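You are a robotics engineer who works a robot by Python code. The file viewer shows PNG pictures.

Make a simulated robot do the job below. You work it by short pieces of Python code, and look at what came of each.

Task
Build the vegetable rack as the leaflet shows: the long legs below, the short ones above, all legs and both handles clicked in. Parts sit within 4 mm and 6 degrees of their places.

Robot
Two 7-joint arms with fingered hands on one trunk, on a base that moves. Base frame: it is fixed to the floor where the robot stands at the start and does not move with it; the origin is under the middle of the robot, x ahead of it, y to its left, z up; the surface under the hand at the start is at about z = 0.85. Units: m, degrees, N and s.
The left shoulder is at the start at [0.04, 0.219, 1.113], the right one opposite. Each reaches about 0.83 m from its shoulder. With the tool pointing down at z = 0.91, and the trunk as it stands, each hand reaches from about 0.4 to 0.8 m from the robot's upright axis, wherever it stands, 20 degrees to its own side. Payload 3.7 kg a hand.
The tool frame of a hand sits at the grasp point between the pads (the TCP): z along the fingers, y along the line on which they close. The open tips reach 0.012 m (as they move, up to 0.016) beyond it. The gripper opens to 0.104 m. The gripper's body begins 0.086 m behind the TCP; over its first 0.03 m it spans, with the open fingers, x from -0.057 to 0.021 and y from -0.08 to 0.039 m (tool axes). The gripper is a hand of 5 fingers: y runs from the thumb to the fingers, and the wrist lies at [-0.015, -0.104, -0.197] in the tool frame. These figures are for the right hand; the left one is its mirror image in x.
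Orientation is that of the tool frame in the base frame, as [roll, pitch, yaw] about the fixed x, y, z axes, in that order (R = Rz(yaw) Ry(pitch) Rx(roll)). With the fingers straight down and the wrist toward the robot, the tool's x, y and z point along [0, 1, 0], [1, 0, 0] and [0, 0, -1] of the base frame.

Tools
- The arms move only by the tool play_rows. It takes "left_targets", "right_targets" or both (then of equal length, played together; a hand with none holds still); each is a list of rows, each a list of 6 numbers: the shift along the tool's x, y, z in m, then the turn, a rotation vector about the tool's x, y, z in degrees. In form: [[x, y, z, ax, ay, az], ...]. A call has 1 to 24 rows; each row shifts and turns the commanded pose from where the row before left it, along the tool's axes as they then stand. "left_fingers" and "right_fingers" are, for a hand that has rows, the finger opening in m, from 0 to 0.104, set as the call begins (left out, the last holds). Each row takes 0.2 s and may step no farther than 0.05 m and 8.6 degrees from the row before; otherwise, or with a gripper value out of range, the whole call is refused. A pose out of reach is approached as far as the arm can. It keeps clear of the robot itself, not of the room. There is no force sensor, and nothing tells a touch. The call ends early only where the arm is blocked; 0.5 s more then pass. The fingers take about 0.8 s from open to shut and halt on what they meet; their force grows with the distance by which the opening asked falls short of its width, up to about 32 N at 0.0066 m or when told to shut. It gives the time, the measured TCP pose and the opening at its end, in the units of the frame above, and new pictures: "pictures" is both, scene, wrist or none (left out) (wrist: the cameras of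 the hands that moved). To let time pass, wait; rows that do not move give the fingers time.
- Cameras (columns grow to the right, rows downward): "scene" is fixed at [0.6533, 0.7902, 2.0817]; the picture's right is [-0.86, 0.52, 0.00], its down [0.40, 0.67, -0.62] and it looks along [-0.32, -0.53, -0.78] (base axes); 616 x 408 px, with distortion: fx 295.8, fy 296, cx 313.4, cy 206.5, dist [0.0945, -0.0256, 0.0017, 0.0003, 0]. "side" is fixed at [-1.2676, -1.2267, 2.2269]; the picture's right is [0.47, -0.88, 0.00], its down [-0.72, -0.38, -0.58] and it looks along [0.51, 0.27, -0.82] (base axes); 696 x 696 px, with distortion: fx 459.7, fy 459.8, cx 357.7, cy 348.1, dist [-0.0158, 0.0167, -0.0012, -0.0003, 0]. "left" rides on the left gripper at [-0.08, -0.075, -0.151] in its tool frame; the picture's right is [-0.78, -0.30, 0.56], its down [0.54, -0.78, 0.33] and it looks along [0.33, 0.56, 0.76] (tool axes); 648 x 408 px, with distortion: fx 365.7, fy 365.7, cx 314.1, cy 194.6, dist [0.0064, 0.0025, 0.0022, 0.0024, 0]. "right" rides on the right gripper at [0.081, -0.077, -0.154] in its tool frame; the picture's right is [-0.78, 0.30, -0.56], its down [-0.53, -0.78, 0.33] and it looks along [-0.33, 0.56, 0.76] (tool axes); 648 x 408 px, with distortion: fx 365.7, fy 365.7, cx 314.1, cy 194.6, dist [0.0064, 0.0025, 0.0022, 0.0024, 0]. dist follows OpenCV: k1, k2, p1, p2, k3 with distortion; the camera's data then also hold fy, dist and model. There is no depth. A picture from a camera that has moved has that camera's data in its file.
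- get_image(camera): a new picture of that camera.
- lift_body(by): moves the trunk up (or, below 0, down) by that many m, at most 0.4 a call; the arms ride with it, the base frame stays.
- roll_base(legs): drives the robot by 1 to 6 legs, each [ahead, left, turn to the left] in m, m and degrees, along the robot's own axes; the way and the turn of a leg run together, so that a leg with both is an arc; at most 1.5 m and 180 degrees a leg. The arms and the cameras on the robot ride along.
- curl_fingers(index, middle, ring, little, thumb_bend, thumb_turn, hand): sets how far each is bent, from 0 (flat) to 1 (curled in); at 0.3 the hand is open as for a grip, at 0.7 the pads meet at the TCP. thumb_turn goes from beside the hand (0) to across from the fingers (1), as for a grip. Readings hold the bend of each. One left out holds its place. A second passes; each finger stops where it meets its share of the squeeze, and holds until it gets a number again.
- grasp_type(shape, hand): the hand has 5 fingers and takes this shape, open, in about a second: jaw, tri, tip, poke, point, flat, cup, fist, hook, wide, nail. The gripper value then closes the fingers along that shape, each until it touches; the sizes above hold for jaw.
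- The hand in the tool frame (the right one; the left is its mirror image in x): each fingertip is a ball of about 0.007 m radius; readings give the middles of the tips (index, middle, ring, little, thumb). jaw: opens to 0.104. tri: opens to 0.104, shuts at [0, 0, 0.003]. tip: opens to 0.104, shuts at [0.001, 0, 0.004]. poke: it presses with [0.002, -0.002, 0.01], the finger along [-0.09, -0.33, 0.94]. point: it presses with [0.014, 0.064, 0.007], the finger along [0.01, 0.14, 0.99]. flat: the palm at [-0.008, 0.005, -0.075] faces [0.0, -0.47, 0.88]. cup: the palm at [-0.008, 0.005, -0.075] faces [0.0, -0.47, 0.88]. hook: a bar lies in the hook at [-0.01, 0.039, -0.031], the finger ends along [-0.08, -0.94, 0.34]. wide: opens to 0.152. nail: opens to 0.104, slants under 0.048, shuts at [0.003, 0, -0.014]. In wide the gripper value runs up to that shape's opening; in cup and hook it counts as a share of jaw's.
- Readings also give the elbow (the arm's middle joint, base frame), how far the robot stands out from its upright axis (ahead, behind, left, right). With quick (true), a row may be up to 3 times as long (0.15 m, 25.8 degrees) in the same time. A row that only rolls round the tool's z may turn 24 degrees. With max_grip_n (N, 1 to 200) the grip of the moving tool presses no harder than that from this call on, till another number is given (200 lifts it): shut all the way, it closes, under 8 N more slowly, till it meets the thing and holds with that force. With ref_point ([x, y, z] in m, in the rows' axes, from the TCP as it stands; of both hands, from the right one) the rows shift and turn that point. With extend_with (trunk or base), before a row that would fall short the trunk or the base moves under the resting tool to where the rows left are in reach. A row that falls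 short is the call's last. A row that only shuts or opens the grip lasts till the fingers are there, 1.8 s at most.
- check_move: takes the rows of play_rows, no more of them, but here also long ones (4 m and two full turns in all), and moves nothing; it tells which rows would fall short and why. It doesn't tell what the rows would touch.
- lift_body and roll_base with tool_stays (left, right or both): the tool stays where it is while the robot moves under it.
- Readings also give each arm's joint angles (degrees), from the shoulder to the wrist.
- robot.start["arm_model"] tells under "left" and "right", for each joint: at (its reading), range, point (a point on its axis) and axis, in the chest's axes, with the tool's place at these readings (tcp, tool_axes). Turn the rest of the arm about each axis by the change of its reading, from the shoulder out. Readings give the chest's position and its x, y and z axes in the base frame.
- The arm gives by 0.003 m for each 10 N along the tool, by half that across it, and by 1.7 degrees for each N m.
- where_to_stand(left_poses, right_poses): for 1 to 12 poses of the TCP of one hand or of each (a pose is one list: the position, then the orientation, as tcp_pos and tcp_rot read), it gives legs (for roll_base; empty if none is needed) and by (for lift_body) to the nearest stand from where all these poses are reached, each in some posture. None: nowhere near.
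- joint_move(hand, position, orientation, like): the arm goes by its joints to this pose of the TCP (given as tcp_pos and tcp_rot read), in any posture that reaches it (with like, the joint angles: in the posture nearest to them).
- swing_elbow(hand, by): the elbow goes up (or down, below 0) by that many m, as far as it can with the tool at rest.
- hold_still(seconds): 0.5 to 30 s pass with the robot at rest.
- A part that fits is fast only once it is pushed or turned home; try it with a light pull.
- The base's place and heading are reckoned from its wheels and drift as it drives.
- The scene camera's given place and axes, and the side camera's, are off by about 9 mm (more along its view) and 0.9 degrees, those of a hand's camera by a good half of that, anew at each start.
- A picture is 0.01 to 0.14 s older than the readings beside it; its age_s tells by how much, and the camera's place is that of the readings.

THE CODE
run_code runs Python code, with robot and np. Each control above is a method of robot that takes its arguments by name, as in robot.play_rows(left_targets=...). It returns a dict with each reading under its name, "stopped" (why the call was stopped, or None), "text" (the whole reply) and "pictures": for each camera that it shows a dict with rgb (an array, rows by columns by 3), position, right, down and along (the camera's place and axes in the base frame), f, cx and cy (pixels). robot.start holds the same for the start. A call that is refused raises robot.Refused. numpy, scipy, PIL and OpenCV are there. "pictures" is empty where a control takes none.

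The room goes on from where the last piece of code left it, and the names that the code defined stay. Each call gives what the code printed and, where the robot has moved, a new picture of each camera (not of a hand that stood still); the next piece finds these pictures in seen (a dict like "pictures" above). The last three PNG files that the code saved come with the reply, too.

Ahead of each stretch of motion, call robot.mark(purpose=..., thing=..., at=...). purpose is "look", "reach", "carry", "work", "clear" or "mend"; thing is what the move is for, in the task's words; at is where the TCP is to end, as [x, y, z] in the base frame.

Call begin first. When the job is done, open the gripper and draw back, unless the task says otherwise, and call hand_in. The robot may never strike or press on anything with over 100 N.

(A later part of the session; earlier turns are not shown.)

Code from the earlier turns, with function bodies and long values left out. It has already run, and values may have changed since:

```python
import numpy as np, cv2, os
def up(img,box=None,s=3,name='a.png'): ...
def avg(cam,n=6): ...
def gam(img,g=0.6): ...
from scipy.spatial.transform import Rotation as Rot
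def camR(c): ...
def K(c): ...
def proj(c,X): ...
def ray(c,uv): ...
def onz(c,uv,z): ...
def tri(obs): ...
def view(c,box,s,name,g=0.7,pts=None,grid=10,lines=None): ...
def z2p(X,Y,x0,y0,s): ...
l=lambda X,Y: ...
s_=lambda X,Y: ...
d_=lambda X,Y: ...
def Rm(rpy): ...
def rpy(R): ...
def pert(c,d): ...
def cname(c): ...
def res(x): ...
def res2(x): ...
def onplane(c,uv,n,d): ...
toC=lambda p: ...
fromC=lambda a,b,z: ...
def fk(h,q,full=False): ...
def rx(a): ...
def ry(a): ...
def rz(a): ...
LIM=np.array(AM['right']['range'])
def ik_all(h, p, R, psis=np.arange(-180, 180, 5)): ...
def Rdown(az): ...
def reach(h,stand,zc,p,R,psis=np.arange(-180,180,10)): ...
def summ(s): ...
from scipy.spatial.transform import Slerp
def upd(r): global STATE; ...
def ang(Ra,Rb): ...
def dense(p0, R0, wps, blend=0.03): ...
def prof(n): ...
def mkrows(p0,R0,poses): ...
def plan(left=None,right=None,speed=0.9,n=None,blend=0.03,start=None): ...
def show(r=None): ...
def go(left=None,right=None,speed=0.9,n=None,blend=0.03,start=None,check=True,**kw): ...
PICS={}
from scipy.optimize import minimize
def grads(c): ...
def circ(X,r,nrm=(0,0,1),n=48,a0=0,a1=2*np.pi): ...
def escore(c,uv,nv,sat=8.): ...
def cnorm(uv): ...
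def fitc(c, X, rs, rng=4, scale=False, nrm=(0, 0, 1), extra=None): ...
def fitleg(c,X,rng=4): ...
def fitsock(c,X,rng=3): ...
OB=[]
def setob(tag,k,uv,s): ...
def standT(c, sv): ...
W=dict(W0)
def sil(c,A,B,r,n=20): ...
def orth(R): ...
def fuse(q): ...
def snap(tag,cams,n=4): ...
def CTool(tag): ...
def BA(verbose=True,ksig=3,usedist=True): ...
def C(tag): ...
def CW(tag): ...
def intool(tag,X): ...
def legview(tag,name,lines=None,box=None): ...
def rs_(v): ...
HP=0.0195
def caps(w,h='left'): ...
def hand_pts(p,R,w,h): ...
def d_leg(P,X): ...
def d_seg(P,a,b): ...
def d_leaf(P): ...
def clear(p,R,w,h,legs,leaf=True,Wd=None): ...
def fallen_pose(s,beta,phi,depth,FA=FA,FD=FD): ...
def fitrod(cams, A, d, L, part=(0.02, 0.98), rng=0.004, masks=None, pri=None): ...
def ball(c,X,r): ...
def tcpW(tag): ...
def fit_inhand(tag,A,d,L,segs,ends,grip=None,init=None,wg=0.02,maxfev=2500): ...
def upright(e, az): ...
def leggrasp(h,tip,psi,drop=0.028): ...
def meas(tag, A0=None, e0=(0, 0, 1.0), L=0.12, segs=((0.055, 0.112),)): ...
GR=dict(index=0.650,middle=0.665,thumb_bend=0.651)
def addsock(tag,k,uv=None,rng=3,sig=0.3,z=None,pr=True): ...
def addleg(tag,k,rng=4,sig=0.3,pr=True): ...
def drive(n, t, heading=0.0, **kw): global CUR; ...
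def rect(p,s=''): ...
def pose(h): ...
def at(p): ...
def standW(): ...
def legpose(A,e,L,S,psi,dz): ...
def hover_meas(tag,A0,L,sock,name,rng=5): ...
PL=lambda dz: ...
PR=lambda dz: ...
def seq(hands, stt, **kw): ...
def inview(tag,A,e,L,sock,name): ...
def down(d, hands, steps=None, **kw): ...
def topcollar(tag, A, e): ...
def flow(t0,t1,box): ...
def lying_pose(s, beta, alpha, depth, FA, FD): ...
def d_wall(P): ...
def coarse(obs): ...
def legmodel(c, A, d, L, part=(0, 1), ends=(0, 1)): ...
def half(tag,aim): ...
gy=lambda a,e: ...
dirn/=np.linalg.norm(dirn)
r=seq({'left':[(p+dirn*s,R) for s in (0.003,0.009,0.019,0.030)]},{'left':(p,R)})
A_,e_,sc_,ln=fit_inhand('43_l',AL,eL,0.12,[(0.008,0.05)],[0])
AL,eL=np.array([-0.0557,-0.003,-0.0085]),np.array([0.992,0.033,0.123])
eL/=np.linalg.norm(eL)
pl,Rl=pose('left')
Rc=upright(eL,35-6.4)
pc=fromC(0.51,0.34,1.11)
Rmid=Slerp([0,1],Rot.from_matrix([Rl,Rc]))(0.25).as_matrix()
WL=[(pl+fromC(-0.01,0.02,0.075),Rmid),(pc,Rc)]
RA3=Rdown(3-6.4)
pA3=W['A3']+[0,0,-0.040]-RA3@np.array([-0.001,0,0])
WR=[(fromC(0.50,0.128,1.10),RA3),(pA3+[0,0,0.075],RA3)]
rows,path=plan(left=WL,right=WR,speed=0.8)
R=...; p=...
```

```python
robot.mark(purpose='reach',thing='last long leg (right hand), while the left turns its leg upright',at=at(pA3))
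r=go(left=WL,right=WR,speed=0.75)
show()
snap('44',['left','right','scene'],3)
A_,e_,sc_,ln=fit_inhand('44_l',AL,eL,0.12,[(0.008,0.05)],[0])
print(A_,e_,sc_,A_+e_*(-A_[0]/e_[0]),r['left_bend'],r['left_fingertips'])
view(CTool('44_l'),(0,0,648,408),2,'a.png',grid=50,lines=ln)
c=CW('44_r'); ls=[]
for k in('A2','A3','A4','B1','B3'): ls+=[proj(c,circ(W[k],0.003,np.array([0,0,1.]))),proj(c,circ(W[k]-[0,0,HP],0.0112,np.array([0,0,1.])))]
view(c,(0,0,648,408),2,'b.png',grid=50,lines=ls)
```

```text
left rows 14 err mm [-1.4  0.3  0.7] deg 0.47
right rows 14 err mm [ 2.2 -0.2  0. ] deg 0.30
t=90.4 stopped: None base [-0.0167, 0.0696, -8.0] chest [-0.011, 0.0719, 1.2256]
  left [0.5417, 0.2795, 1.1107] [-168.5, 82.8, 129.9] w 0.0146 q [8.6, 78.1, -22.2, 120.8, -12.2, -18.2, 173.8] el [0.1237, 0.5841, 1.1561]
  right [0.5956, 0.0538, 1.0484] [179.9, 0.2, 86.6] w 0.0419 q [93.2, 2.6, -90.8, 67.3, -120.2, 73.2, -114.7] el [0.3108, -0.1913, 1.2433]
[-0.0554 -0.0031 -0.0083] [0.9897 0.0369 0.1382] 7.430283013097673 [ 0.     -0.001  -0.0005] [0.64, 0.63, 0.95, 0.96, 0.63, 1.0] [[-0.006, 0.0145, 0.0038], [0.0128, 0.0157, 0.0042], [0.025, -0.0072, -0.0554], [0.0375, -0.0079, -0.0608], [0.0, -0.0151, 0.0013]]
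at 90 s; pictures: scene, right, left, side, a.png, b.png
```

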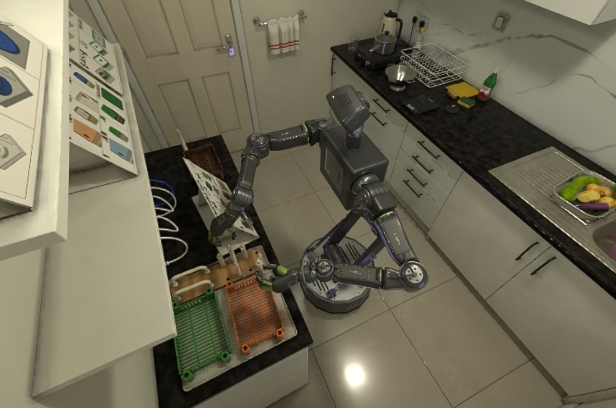

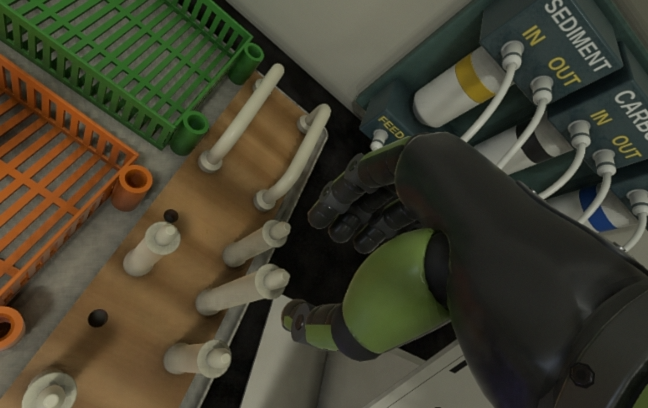

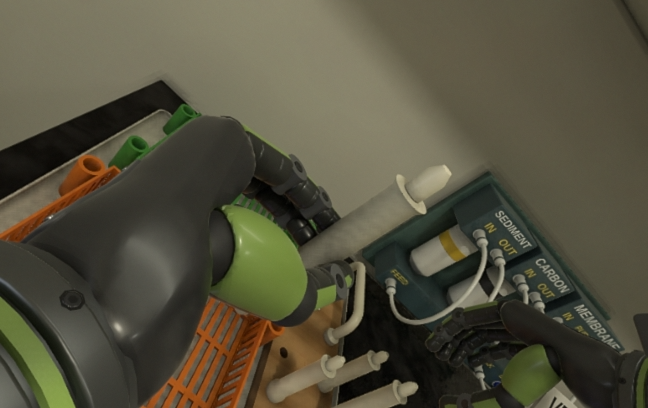

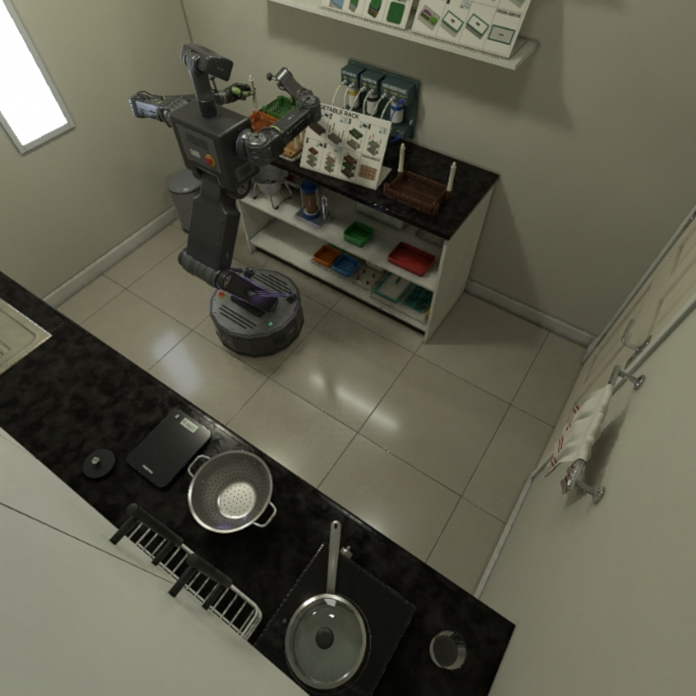

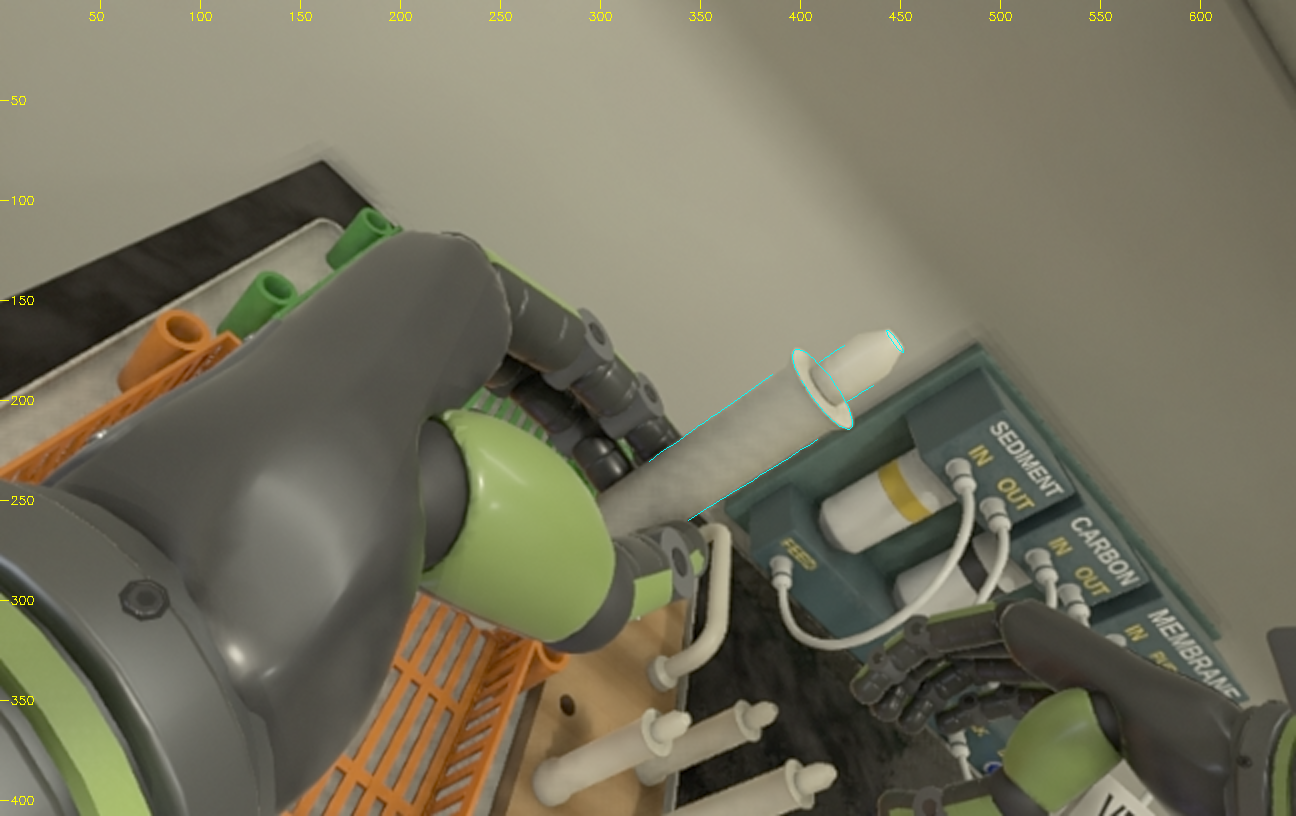

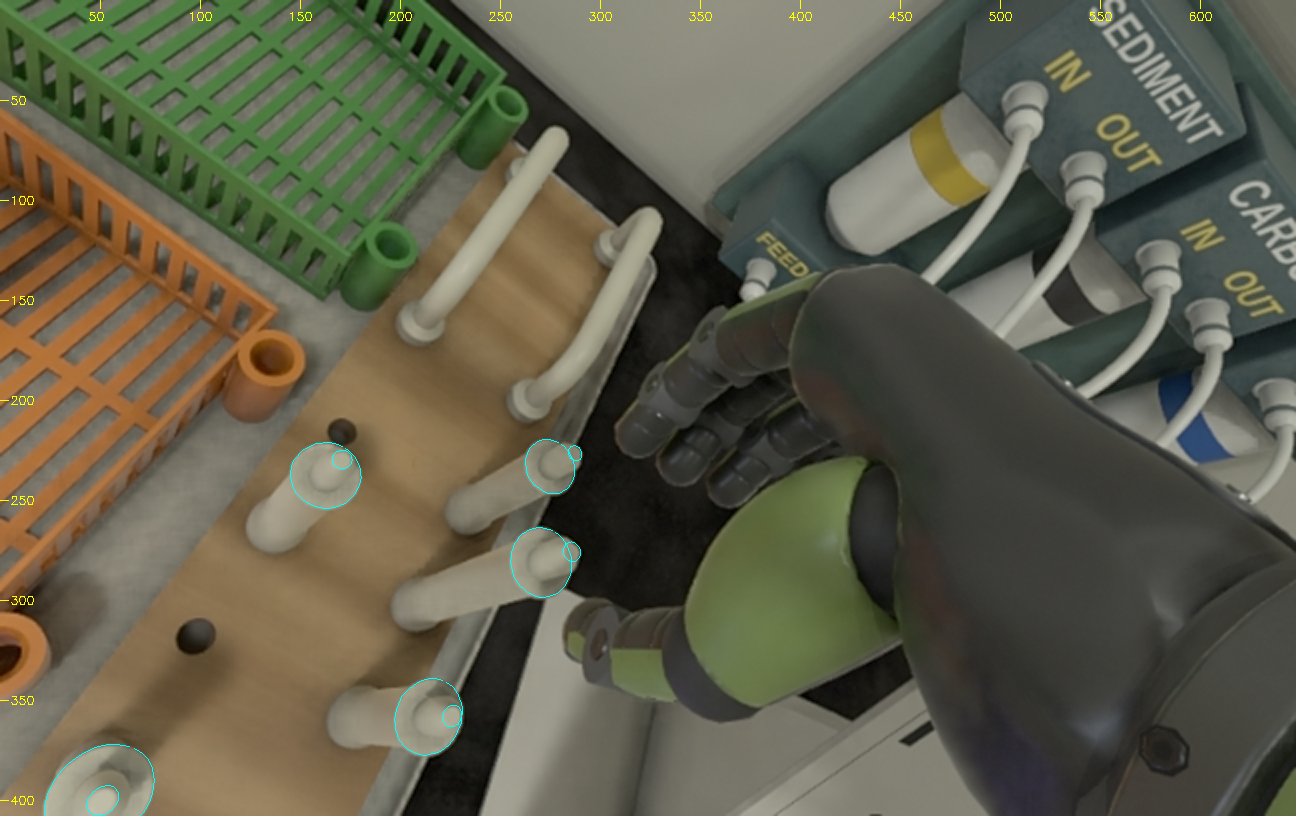

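```python
for k in('A2','A3','A4','B3'): addleg('44_r',k)
addsock('44_r','O_fr3'); addsock('44_r','G_nr'); addsock('44_r','G_fr')
_=BA(ksig=5)
aim=WR[-1]; st=half('44_r',aim); print((tcpW('44_r')[0]-aim[0])*1000)
pA3=W['A3']+[0,0,-0.040]-RA3@np.array([-0.001,0,0])
robot.mark(purpose='reach',thing='last long leg',at=at(pA3))
r=seq({'right':[(pA3+[0,0,dz],RA3) for dz in(0.06,0.035,0.012,0.0)]},{'right':st})
snap('45',['right'],3)
c=CW('45_r'); ls=[]
for k in('A2','A3','A4','B3'): ls+=addleg('45_r',k)
view(c,(150,100,450,408),4,'b.png',grid=20,lines=ls)
p,R=tcpW('45_r'); print(R.T@(W['A3']-p))
```

```text
44_r A2 [0.  0.5] 1.81
44_r A3 [0.  0.5] 1.73
44_r A4 [0.1 0.3] 1.78
44_r B3 [-0.2  0.5] 1.69
44_r O_fr3 [-0.3  0.5] 1.92
44_r G_nr [-0.4  0.6] 1.65
44_r G_fr [-0.3  0.3] 1.93
left [ -4.8   4.6 -16.1] [-0.16 -0.51 -0.21] +- [0.5 0.4 0.6] [0.06 0.07 0.09]
right [ -1.9  -0.6 -12.4] [0.13 0.28 0.27] +- [0.6 0.6 0.7] [0.09 0.09 0.11]
0_r 3 rms 0.52 worst br_nl [-1.  -0.8] pose noise [0. 0. 0.] [-0.01 -0.01  0.01]
38_l 9 rms 0.12 worst B3 [-0.1 -0.3] pose noise [ 0.4  0.1 -0.1] [ 0.01 -0.01  0.  ]
38_r 9 rms 0.14 worst leafBL [-0.2  0.4] pose noise [-0.2 -0.5  0.1] [-0.05  0.05 -0.  ]
39_l 4 rms 0.08 worst O_fr3 [-0.1 -0.1] pose noise [ 0.   0.5 -0.2] [ 0.05 -0.   -0.05]
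40_l 3 rms 0.07 worst O_fr3 [0.1 0.1] pose noise [-0.2 -0.1  0.5] [0.04 0.03 0.04]
44_r 7 rms 0.07 worst G_nr [ 0.1 -0.1] pose noise [0.1 0.  0. ] [ 0.01 -0.04 -0.02]
[ 1.7279  0.5839 -0.3205]
right short of the aim, mm [ 1.   1.  -2.4] deg 0.29 [[0.0062, 0.029, 0.0033], [-0.011, 0.0283, 0.0039]] [0.0002, -0.0286, 0.0023]
45_r A2 [-0.7 -0.1] 1.54
45_r A3 [-1.1 -0.5] 1.32
45_r A4 [ 2.6 -4.4] 0.97
45_r B3 [-0.1  0.3] 1.04
[-0.0032 -0.0002 -0.0422]
at 92 s; pictures: scene, right, side, b.png
```

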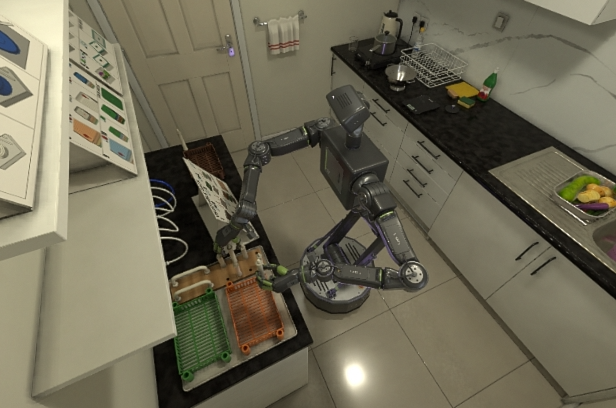

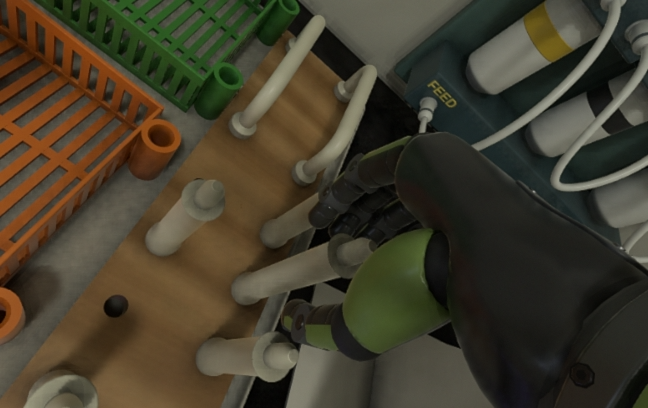

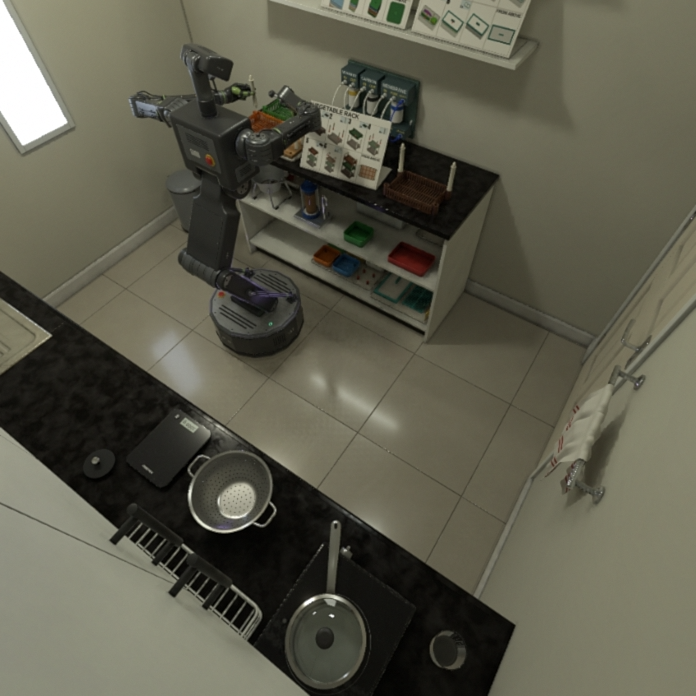

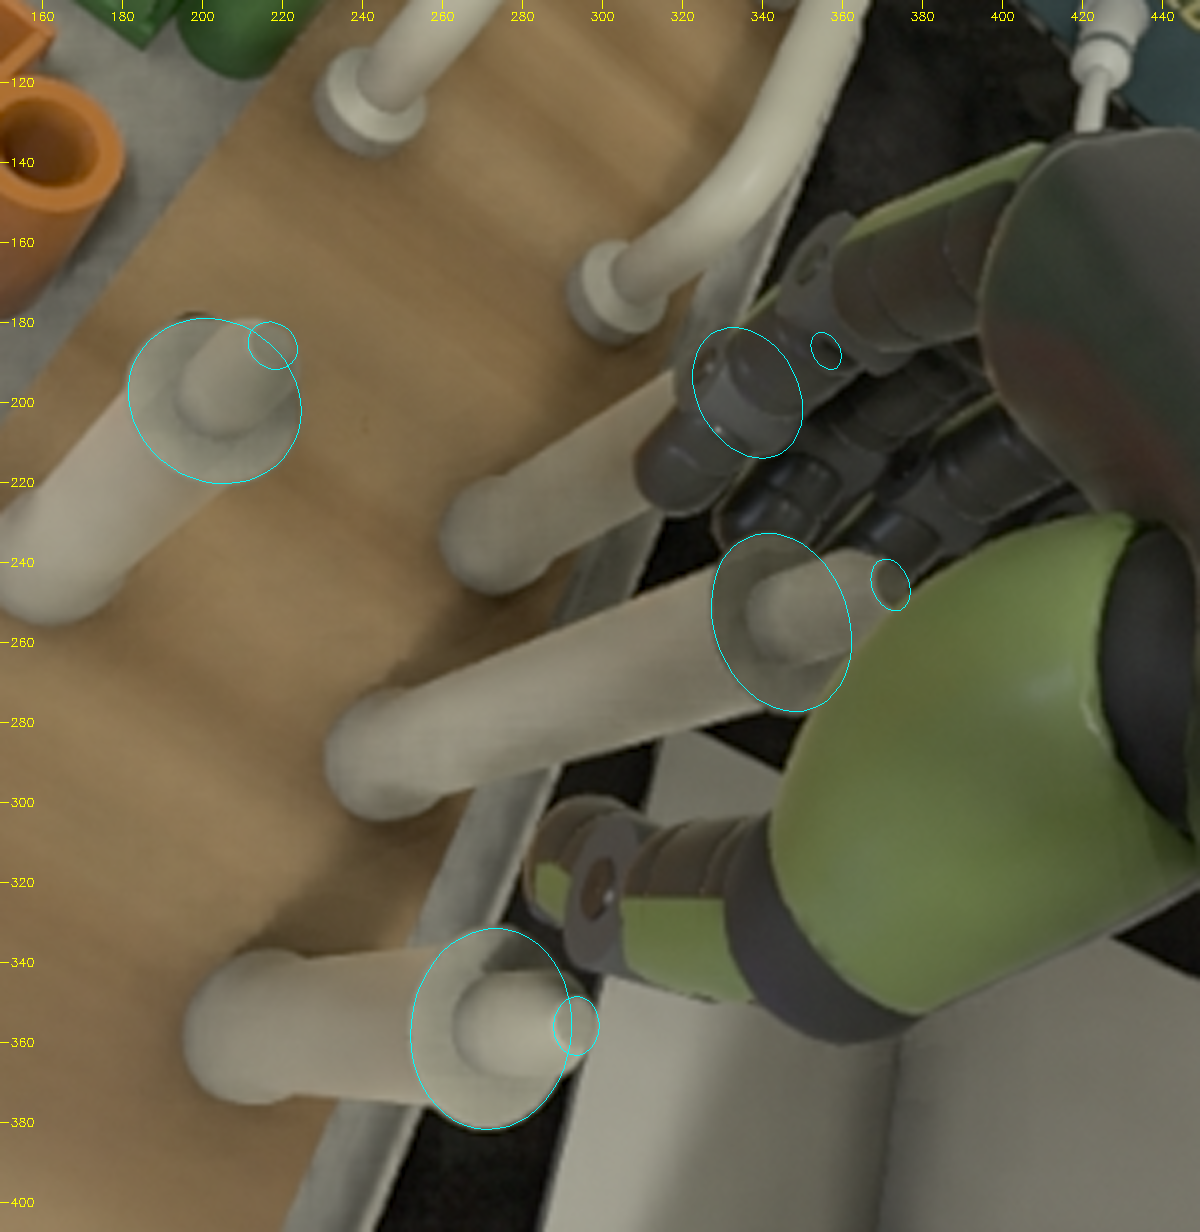

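```python
OB[:]=[o for o in OB if not(o[0]=='45_r' and o[1] in('A4',))]
_=BA(ksig=5,verbose=False)
p,R=tcpW('45_r'); A0r=R.T@(W['A3']-[0,0,HP]-p); print(A0r)
r=upd(robot.curl_fingers(hand='right',**GR)); print(r['right_fingertips'],r['right_bend'])
r=upd(robot.hold_still(seconds=0.6)); print(r['right_fingertips'],r['right_bend'])
snap('46',['right'],3)
A_,e_,sc_,ln=meas('46_r',A0r); print(A_,A_+e_*0.12,sc_)
view(CTool('46_r'),(150,150,450,380),4,'b.png',grid=20,lines=ln)
```

```text
[-0.0031 -0.0001 -0.0223]
[[0.0061, 0.0136, 0.0031], [-0.0106, 0.0131, 0.0021], [-0.0268, 0.0295, 0.0011], [-0.0428, 0.0301, -0.0122], [0.0011, -0.0155, 0.0016]] [0.66, 0.67, 0.54, 0.53, 0.62, 1.0]
[[0.0061, 0.0136, 0.0031], [-0.0104, 0.0135, 0.0054], [-0.0268, 0.0295, 0.0011], [-0.0428, 0.0301, -0.0122], [0.0011, -0.0142, 0.0014]] [0.66, 0.65, 0.54, 0.53, 0.62, 1.0]
[-0.0014  0.0013 -0.0223] [-0.0023 -0.0004  0.0977] 8.191674026833804
at 94 s; pictures: scene, right, side, b.png
```

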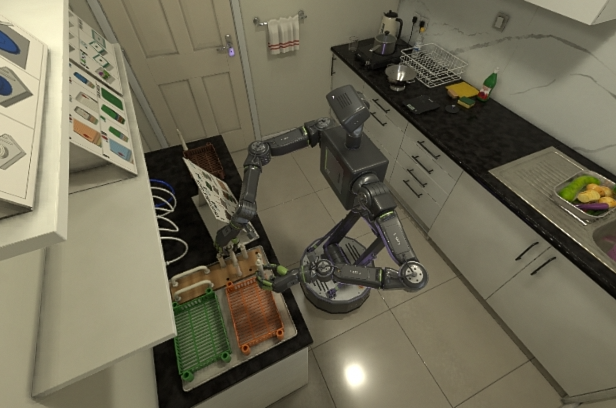

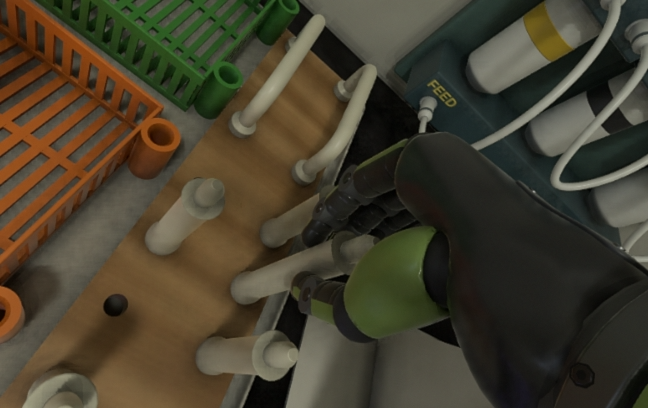

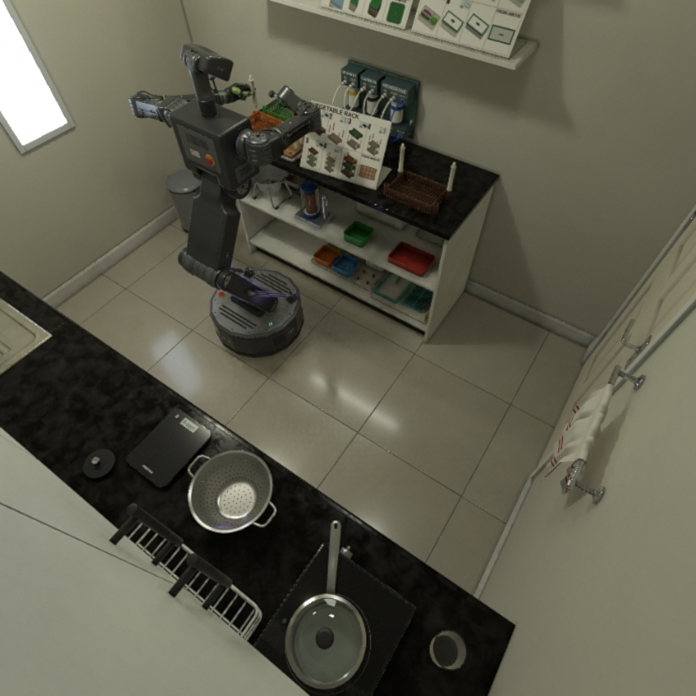

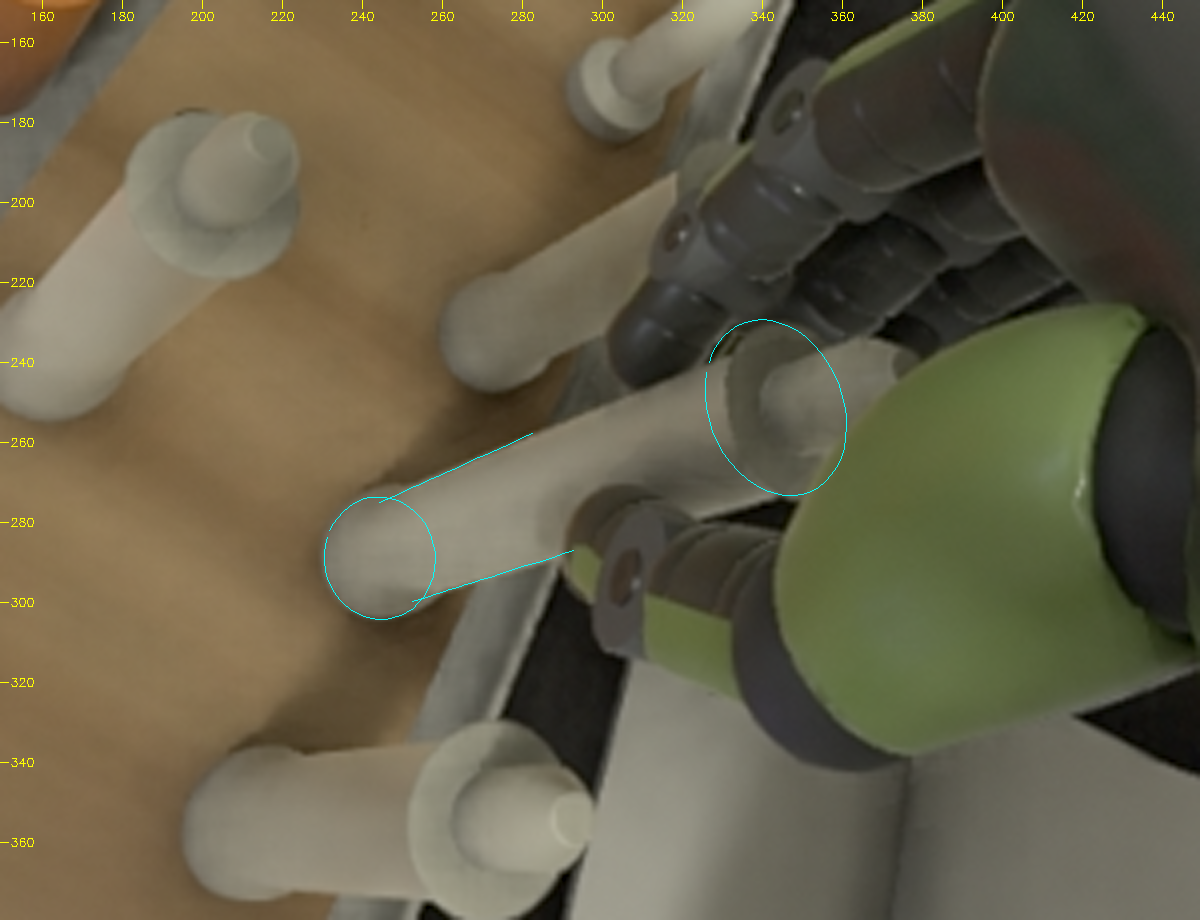

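```python
stR=np.r_[fromC(0.02,-0.70,0)[:2],-6.4]
ct=CTool('46_r')
def camat(ct,p,R):
    q=dict(ct); q['position']=p+R@ct['position']
    for k in('right','down','along'): q[k]=R@ct[k]
    return q
for psi in(30,40,50,60,70):
    for dz in(0.07,0.0):
        p,R=legpose(np.array([-0.002,0,-0.0223]),np.array([0,0,1.]),0.12,W['br_nr'],psi,dz); c=camat(ct,p,R)
        print(psi,dz,[proj(c,W['br_nl']+[0,0,h])[0].round() for h in(0,0.04,0.1)],'own',proj(c,W['br_nr'])[0].round(),'FR',proj(c,W['Lfr'])[0].round(),'FL',proj(c,W['Lfl'])[0].round(),clear(p,R,0.03,'right',['Lfr']),summ(reach('right',stR,1.226,p,R)))
print(LIM)
```

```text
30 0.07 [array([58., 49.]), array([59., 18.]), array([ 62., -45.])] own [212. 299.] FR [398. 188.] FL [234. -80.] {'Lfr': '90r', 'leaf': '306i'} psi80 m37 q[ 85  27 -77 107  61 -77  50]
30 0.0 [array([ 60., -11.]), array([ 62., -57.]), array([  66., -155.])] own [245. 288.] FR [472. 153.] FL [ 274. -173.] {'Lfr': '58l', 'leaf': '293i'} psi70 m37 q[ 70  25 -72 107  48 -78  46]
40 0.07 [array([112.,  46.]), array([118.,  17.]), array([130., -38.])] own [212. 299.] FR [411. 212.] FL [287. -51.] {'Lfr': '86l', 'leaf': '303i'} psi80 m39 q[ 85  28 -77 105  67 -71  38]
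40 0.0 [array([123.,  -9.]), array([132., -49.]), array([ 150., -132.])] own [245. 288.] FR [488. 181.] FL [ 333. -129.] {'Lfr': '54l', 'leaf': '290i'} psi70 m39 q[ 69  27 -71 105  54 -73  34]
50 0.07 [array([160.,  50.]), array([170.,  24.]), array([188., -25.])] own [212. 299.] FR [421. 238.] FL [332. -20.] {'Lfr': '83l', 'leaf': '301i'} psi80 m41 q[ 85  29 -77 103  74 -67  24]
50 0.0 [array([178.,   1.]), array([192., -35.]), array([ 218., -105.])] own [245. 288.] FR [502. 212.] FL [382. -86.] {'Lfr': '54l', 'leaf': '287i'} psi70 m41 q[ 70  28 -70 103  62 -69  21]
60 0.07 [array([203.,  60.]), array([215.,  36.]), array([238.,  -8.])] own [212. 299.] FR [429. 265.] FL [371.  12.] {'Lfr': '82l', 'leaf': '300i'} psi80 m44 q[ 86  30 -77 100  82 -65  10]
60 0.0 [array([226.,  15.]), array([243., -16.]), array([275., -77.])] own [245. 288.] FR [514. 245.] FL [424. -44.] {'Lfr': '56l', 'leaf': '286i'} psi70 m44 q[ 70  28 -70 100  70 -66   7]
70 0.07 [array([240.,  73.]), array([255.,  52.]), array([282.,  13.])] own [212. 299.] FR [435. 294.] FL [404.  46.] {'Lfr': '83l', 'leaf': '301i'} psi80 m48 q[ 86  29 -77  96  90 -64  -5]
70 0.0 [array([268.,  34.]), array([287.,   6.]), array([323., -46.])] own [245. 288.] FR [524. 280.] FL [461.  -2.] {'Lfr': '61l', 'leaf': '286i'} psi70 m48 q[ 71  28 -69  96  78 -66  -8]
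[[ -66.  170.]
 [ -23.  147.]
 [-147.  147.]
 [   2.  144.]
 [-164.  164.]
 [-115.  115.]
 [-172.  172.]]
at 94 s; pictures: none, as the robot has not moved
```

```python
pl,Rl=pose('left'); pr,Rr=pose('right')
Rcr=Rdown(55-6.4); Rcl=upright(eL,40-6.4)
WR=[(pr+[0,0,0.05],Rr),(pr+fromC(-0.005,0.003,0.135),Rr),(fromC(0.50,0.115,1.15),Rdown(35-6.4)),(fromC(0.462,0.07,1.16),Rcr)]
WL=[(fromC(0.47,0.34,1.11),Rcl)]
rows,path=plan(left=WL,right=WR,speed=0.7,blend=0.02)
print(robot.check_move(**rows)['text'][:300])
for (p,R),(q,Q) in zip(path['left'],path['right']):
    N1,P1,R1=hand_pts(p,R,0.018,'left'); N2,P2,R2=hand_pts(q,Q,0.03,'right')
    D=np.linalg.norm(P1[:,None]-P2[None],axis=2)-R1[:,None]-R2[None]
    lo=q+Q@np.array([-0.002,0,0.112])
    print('hands %.3f'%D.min(),toC(q).round(3),toC(lo).round(3),clear(q,Q,0.042,'right',['A2']),'leg-leaf %.3f'%(d_leaf(lo[None])[0]-0.01),'leg-A2 %.3f'%(d_leg(lo[None],W['A2'])[0]-0.011))
```

```text
every row is in reach
left fingertips at the last pose, as now bent (base frame): [[0.519, 0.287, 1.115], [0.518, 0.29, 1.097], [0.465, 0.328, 1.093], [0.46, 0.332, 1.081], [0.492, 0.273, 1.11]]
right fingertips at the last pose, as now bent (base frame): [[0.468, 0.03, 1.158], [0.48, 0.018, 1.156],
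hands 0.097 [0.586 0.123 0.983] [0.587 0.12  0.871] {'A2': '10t', 'leaf': '17pl'} leg-leaf 0.131 leg-A2 0.030
hands 0.104 [0.586 0.123 1.007] [0.587 0.12  0.895] {'A2': '23t', 'leaf': '15pl'} leg-leaf 0.121 leg-A2 0.030
hands 0.118 [0.585 0.123 1.04 ] [0.586 0.121 0.928] {'A2': '52t', 'leaf': '16pl'} leg-leaf 0.107 leg-A2 0.029
hands 0.138 [0.583 0.125 1.074] [0.584 0.122 0.962] {'A2': '85t', 'leaf': '32l'} leg-leaf 0.094 leg-A2 0.026
hands 0.158 [0.579 0.125 1.102] [0.58  0.123 0.99 ] {'A2': '113t', 'leaf': '31l'} leg-leaf 0.083 leg-A2 0.031
hands 0.172 [0.567 0.124 1.114] [0.567 0.121 1.002] {'A2': '124t', 'leaf': '31l'} leg-leaf 0.074 leg-A2 0.025
hands 0.186 [0.552 0.122 1.122] [0.553 0.12  1.01 ] {'A2': '132t', 'leaf': '36l'} leg-leaf 0.068 leg-A2 0.023
hands 0.196 [0.537 0.12  1.13 ] [0.538 0.118 1.018] {'A2': '142t', 'leaf': '44l'} leg-leaf 0.065 leg-A2 0.028
hands 0.191 [0.523 0.118 1.137] [0.524 0.116 1.025] {'A2': '149m', 'leaf': '55l'} leg-leaf 0.065 leg-A2 0.037
hands 0.188 [0.509 0.116 1.145] [0.51  0.114 1.033] {'A2': '156m', 'leaf': '67l'} leg-leaf 0.069 leg-A2 0.049
hands 0.190 [0.496 0.11  1.151] [0.497 0.108 1.039] {'A2': '162m', 'leaf': '76l'} leg-leaf 0.071 leg-A2 0.060
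hands 0.199 [0.485 0.097 1.154] [0.486 0.095 1.042] {'A2': '166m', 'leaf': '81l'} leg-leaf 0.069 leg-A2 0.072
hands 0.208 [0.474 0.084 1.157] [0.475 0.083 1.045] {'A2': '171m', 'leaf': '87l'} leg-leaf 0.071 leg-A2 0.084
hands 0.215 [0.466 0.075 1.159] [0.468 0.073 1.047] {'A2': '176m', 'leaf': '93l'} leg-leaf 0.074 leg-A2 0.094
hands 0.219 [0.462 0.07  1.16 ] [0.464 0.069 1.048] {'A2': '179m', 'leaf': '96l'} leg-leaf 0.076 leg-A2 0.099
at 94 s; pictures: scene, side
```

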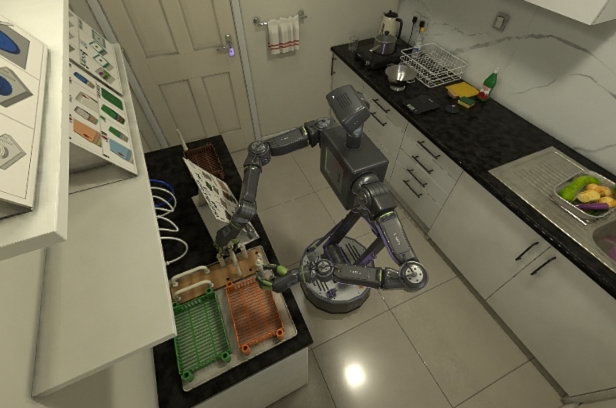

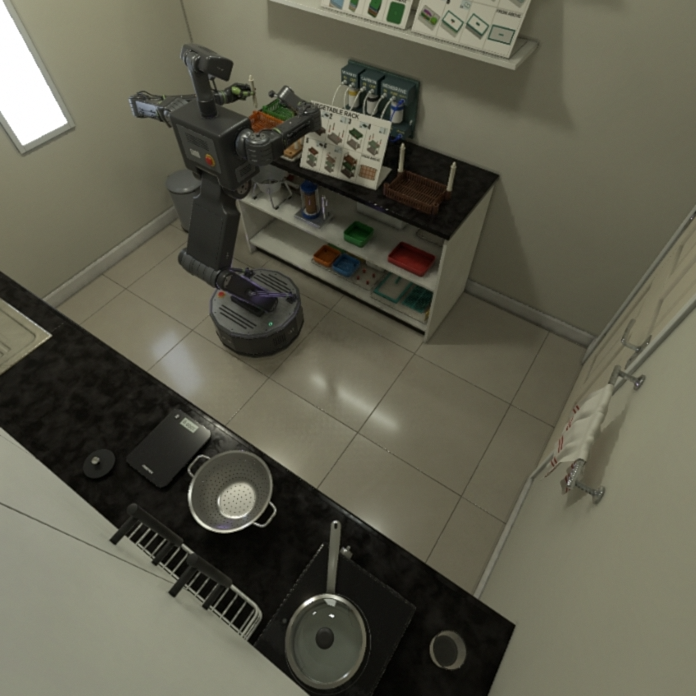

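```python
robot.mark(purpose='carry',thing='last two long legs',at=at(fromC(0.462,0.07,1.16)))
r=down([-0.004,-0.010,-0.016],['right'])
snap('47',['right'],3)
A_,e_,sc_,ln=meas('47_r',A0r); print(A_,A_+e_*0.12,sc_)
view(CTool('47_r'),(150,150,450,380),4,'b.png',grid=20,lines=ln)
B_=A_+e_*0.12
if sc_>5 and np.linalg.norm(B_[:2])<0.012:
    pr,Rr=pose('right')
    WR=[(pr+fromC(-0.005,0.003,0.105),Rr),(fromC(0.50,0.115,1.15),Rdown(35-6.4)),(fromC(0.462,0.07,1.16),Rcr)]
    r=go(left=WL,right=WR,speed=0.75,blend=0.02); show()
    snap('48',['right','left'],3)
    A_,e_,sc_,ln=meas('48_r',A0r); print(A_,A_+e_*0.12,sc_)
    view(CTool('48_r'),(150,150,450,380),4,'c.png',grid=20,lines=ln)
```

```text
right moved mm [-2.6 -2.3 30.2] z 1.0009 [[0.0061, 0.0136, 0.0031], [-0.0104, 0.0135, 0.0054]] [0.001, -0.0131, 0.0026] 0.0134
[-0.003   0.0009 -0.0223] [ 0.0044 -0.0026  0.0975] 9.320981215457177
left rows 13 err mm [ 1.7 -0.6 -0.7] deg 0.50
right rows 13 err mm [0.2 3.7 0.7] deg 0.50
t=98.4 stopped: None base [-0.0167, 0.0696, -8.0] chest [-0.0123, 0.0712, 1.2262]
  left [0.505, 0.2832, 1.1093] [-161.8, 82.4, 141.5] w 0.0146 q [-16.5, 67.4, 5.8, 130.5, 4.0, -26.1, 149.7] el [0.0786, 0.5734, 1.109]
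  right [0.4646, 0.0202, 1.1607] [180.0, -0.5, 138.4] w 0.0133 q [96.2, 25.8, -73.4, 96.0, -92.0, 72.6, -163.7] el [0.2666, -0.3132, 1.267]
[-0.0017 -0.0005 -0.0223] [ 0.0048 -0.0026  0.0975] 9.948978423406281
at 98 s; pictures: scene, right, left, side, b.png, c.png
```

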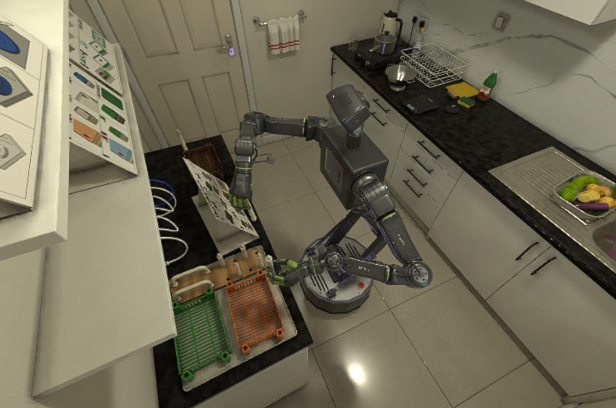

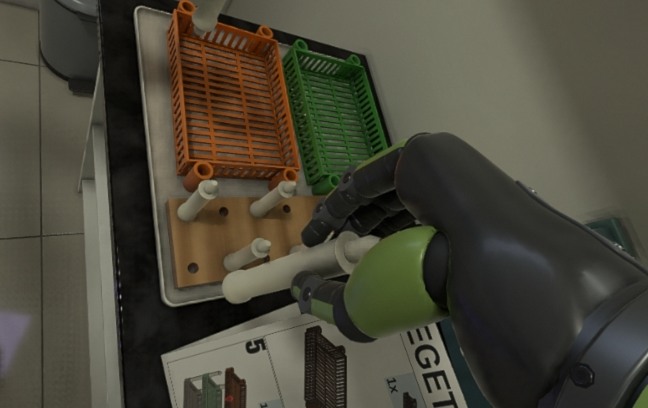

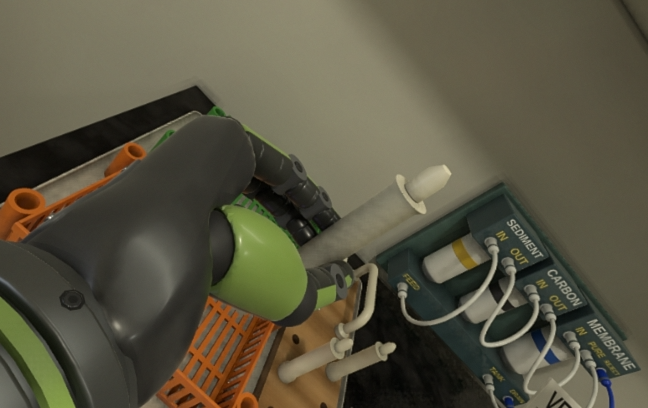

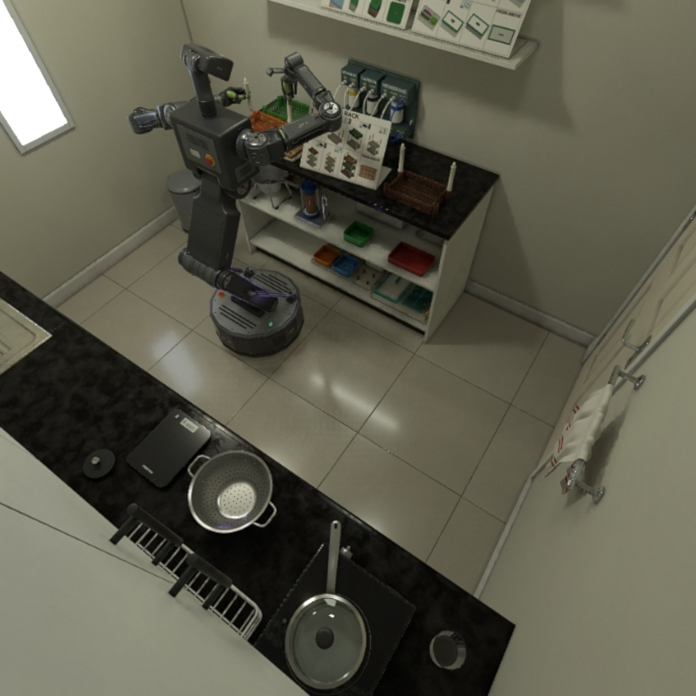

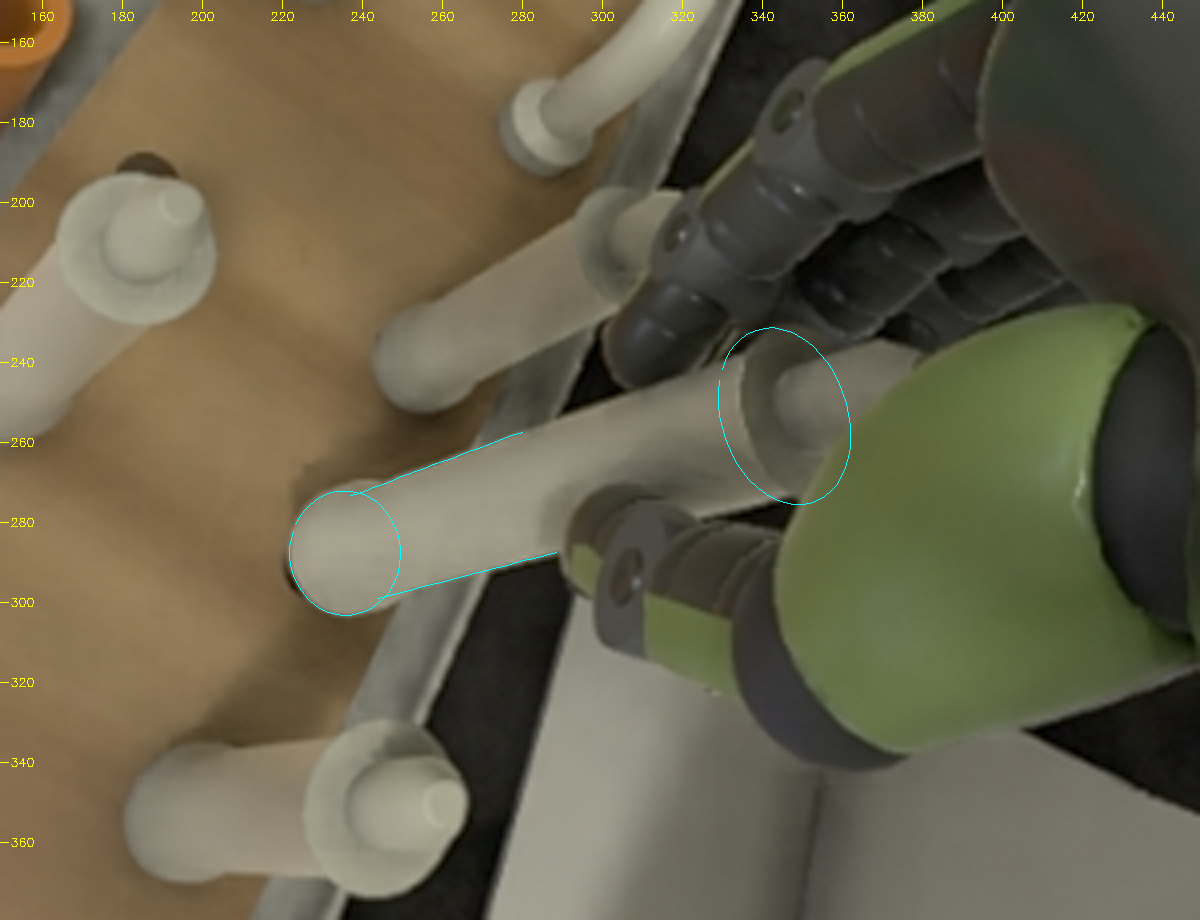

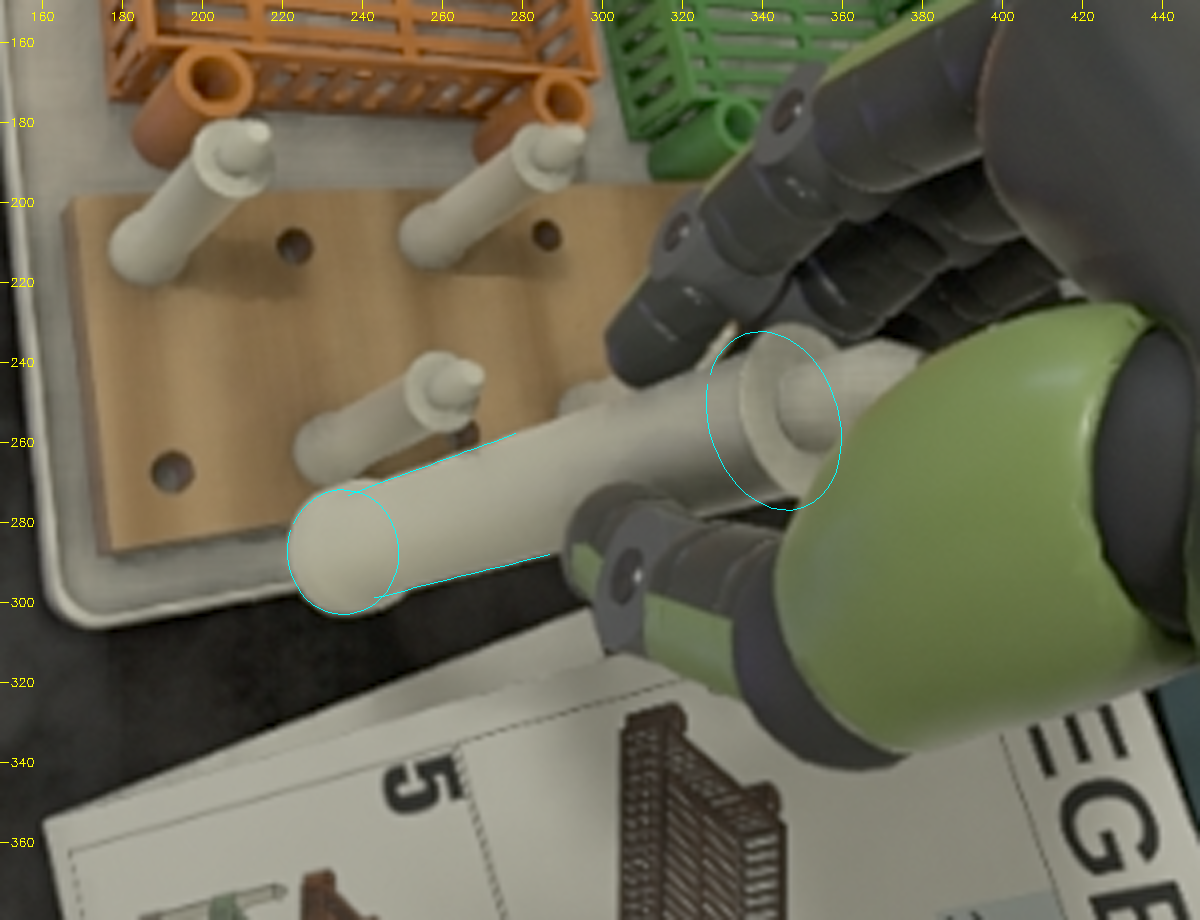

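```python
def meas2(tag,A0,B0,L=0.12,rngA=5,rngB=4,wz=0.02):
    # leg held along the tool's z: both collars searched, then a joint fit with a soft prior on the slide
    c=CTool(tag); A0=np.array(A0,float); B0=np.array(B0,float); sg=1 if c['cam']=='left' else -1
    def par(x):
        a=A0+np.r_[x[0],x[1],x[4]]*0.001; b=B0+np.r_[x[2],x[3],x[4]]*0.001; return a,(b-a)/np.linalg.norm(b-a)
    def model(a,e):
        out=[(l_,None,1.) for l_ in sil(c,a+e*(0.055 if L>0.1 else 0.048),a+e*(L-0.012),0.0094)]
        U=proj(c,circ(a+e*L,0.0112,e)); dirn=proj(c,a+e*L)[0]-proj(c,a)[0]; dirn/=np.linalg.norm(dirn); V=U-U.mean(0); out.append((U,V@dirn>-0.1*np.linalg.norm(V,axis=1),2.))
        U=proj(c,circ(a,0.0112,e)); V=U-U.mean(0); nv=np.linalg.norm(V,axis=1); out.append((U,(V@np.array([0.8*sg,-0.6])>-0.45*nv),2.))
        U=proj(c,circ(a,0.0057,e)); V=U-U.mean(0); nv=np.linalg.norm(V,axis=1); out.append((U,(V@dirn>0.1*nv),.7))
        return out
    def sc(x):
        s=0
        for l_,m,w_ in model(*par(x)): s+=w_*(escore(c,l_,cnorm(l_)[2]).mean() if m is None else escore(c,l_[m],cnorm(l_)[m]).mean())
        return -s+wz*x[4]**2
    x0=np.zeros(5)
    for it in range(2):
        g=np.arange(-rngB,rngB+.1,1.0); b=min((sc([x0[0],x0[1],i,j,0]),i,j) for i in g for j in g); x0[2:4]=b[1:]
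        g=np.arange(-rngA,rngA+.1,0.7); b=min((sc([i,j,x0[2],x0[3],0]),i,j) for i in g for j in g); x0[:2]=b[1:]
    for k in range(2): x0=minimize(sc,x0,method='Nelder-Mead',options=dict(initial_simplex=x0+np.vstack([np.zeros(5),np.eye(5)*0.6]),xatol=0.02,fatol=1e-4)).x
    a,e=par(x0); return a,e,-sc(x0),[l_ for l_,m,w_ in model(a,e)]
for tg in('46_r','47_r','48_r'):
    A_,e_,sc_,ln=meas2(tg,[-0.004,0.0,-0.0223],[0.002,-0.001,0.0975],wz=0.1); print(tg,A_,A_+e_*0.12,sc_,A_+e_*(0.003-A_[2])/e_[2])
view(CTool('48_r'),(200,200,420,330),6,'c.png',grid=20,lines=ln)
AR,eR=A_,e_
A_,e_,sc_,ln=fit_inhand('48_l',AL,eL,0.12,[(0.008,0.05)],[0]); print(A_,e_,sc_)
p,R=tcpW('48_l'); c=CW('48_r'); ls=legmodel(c,p+R@AL,R@eL,0.12)
view(c,(160,0,260,60),10,'d.png',grid=10,lines=ls)
```

```text
46_r [-0.0038  0.0021 -0.0226] [-0.0018 -0.0004  0.0973] 10.887639190345258 [-0.0034  0.0016  0.003 ]
47_r [-0.0054  0.0029 -0.0226] [ 0.0047 -0.0028  0.0969] 12.108754357905175 [-0.0032  0.0017  0.003 ]
48_r [-0.0049  0.0026 -0.023 ] [ 0.0052 -0.003   0.0965] 13.848269761565701 [-0.0027  0.0013  0.003 ]
[-0.0552 -0.0022 -0.0071] [0.9876 0.0416 0.1513] 5.88076728689598
at 98 s; pictures: c.png, d.png
```

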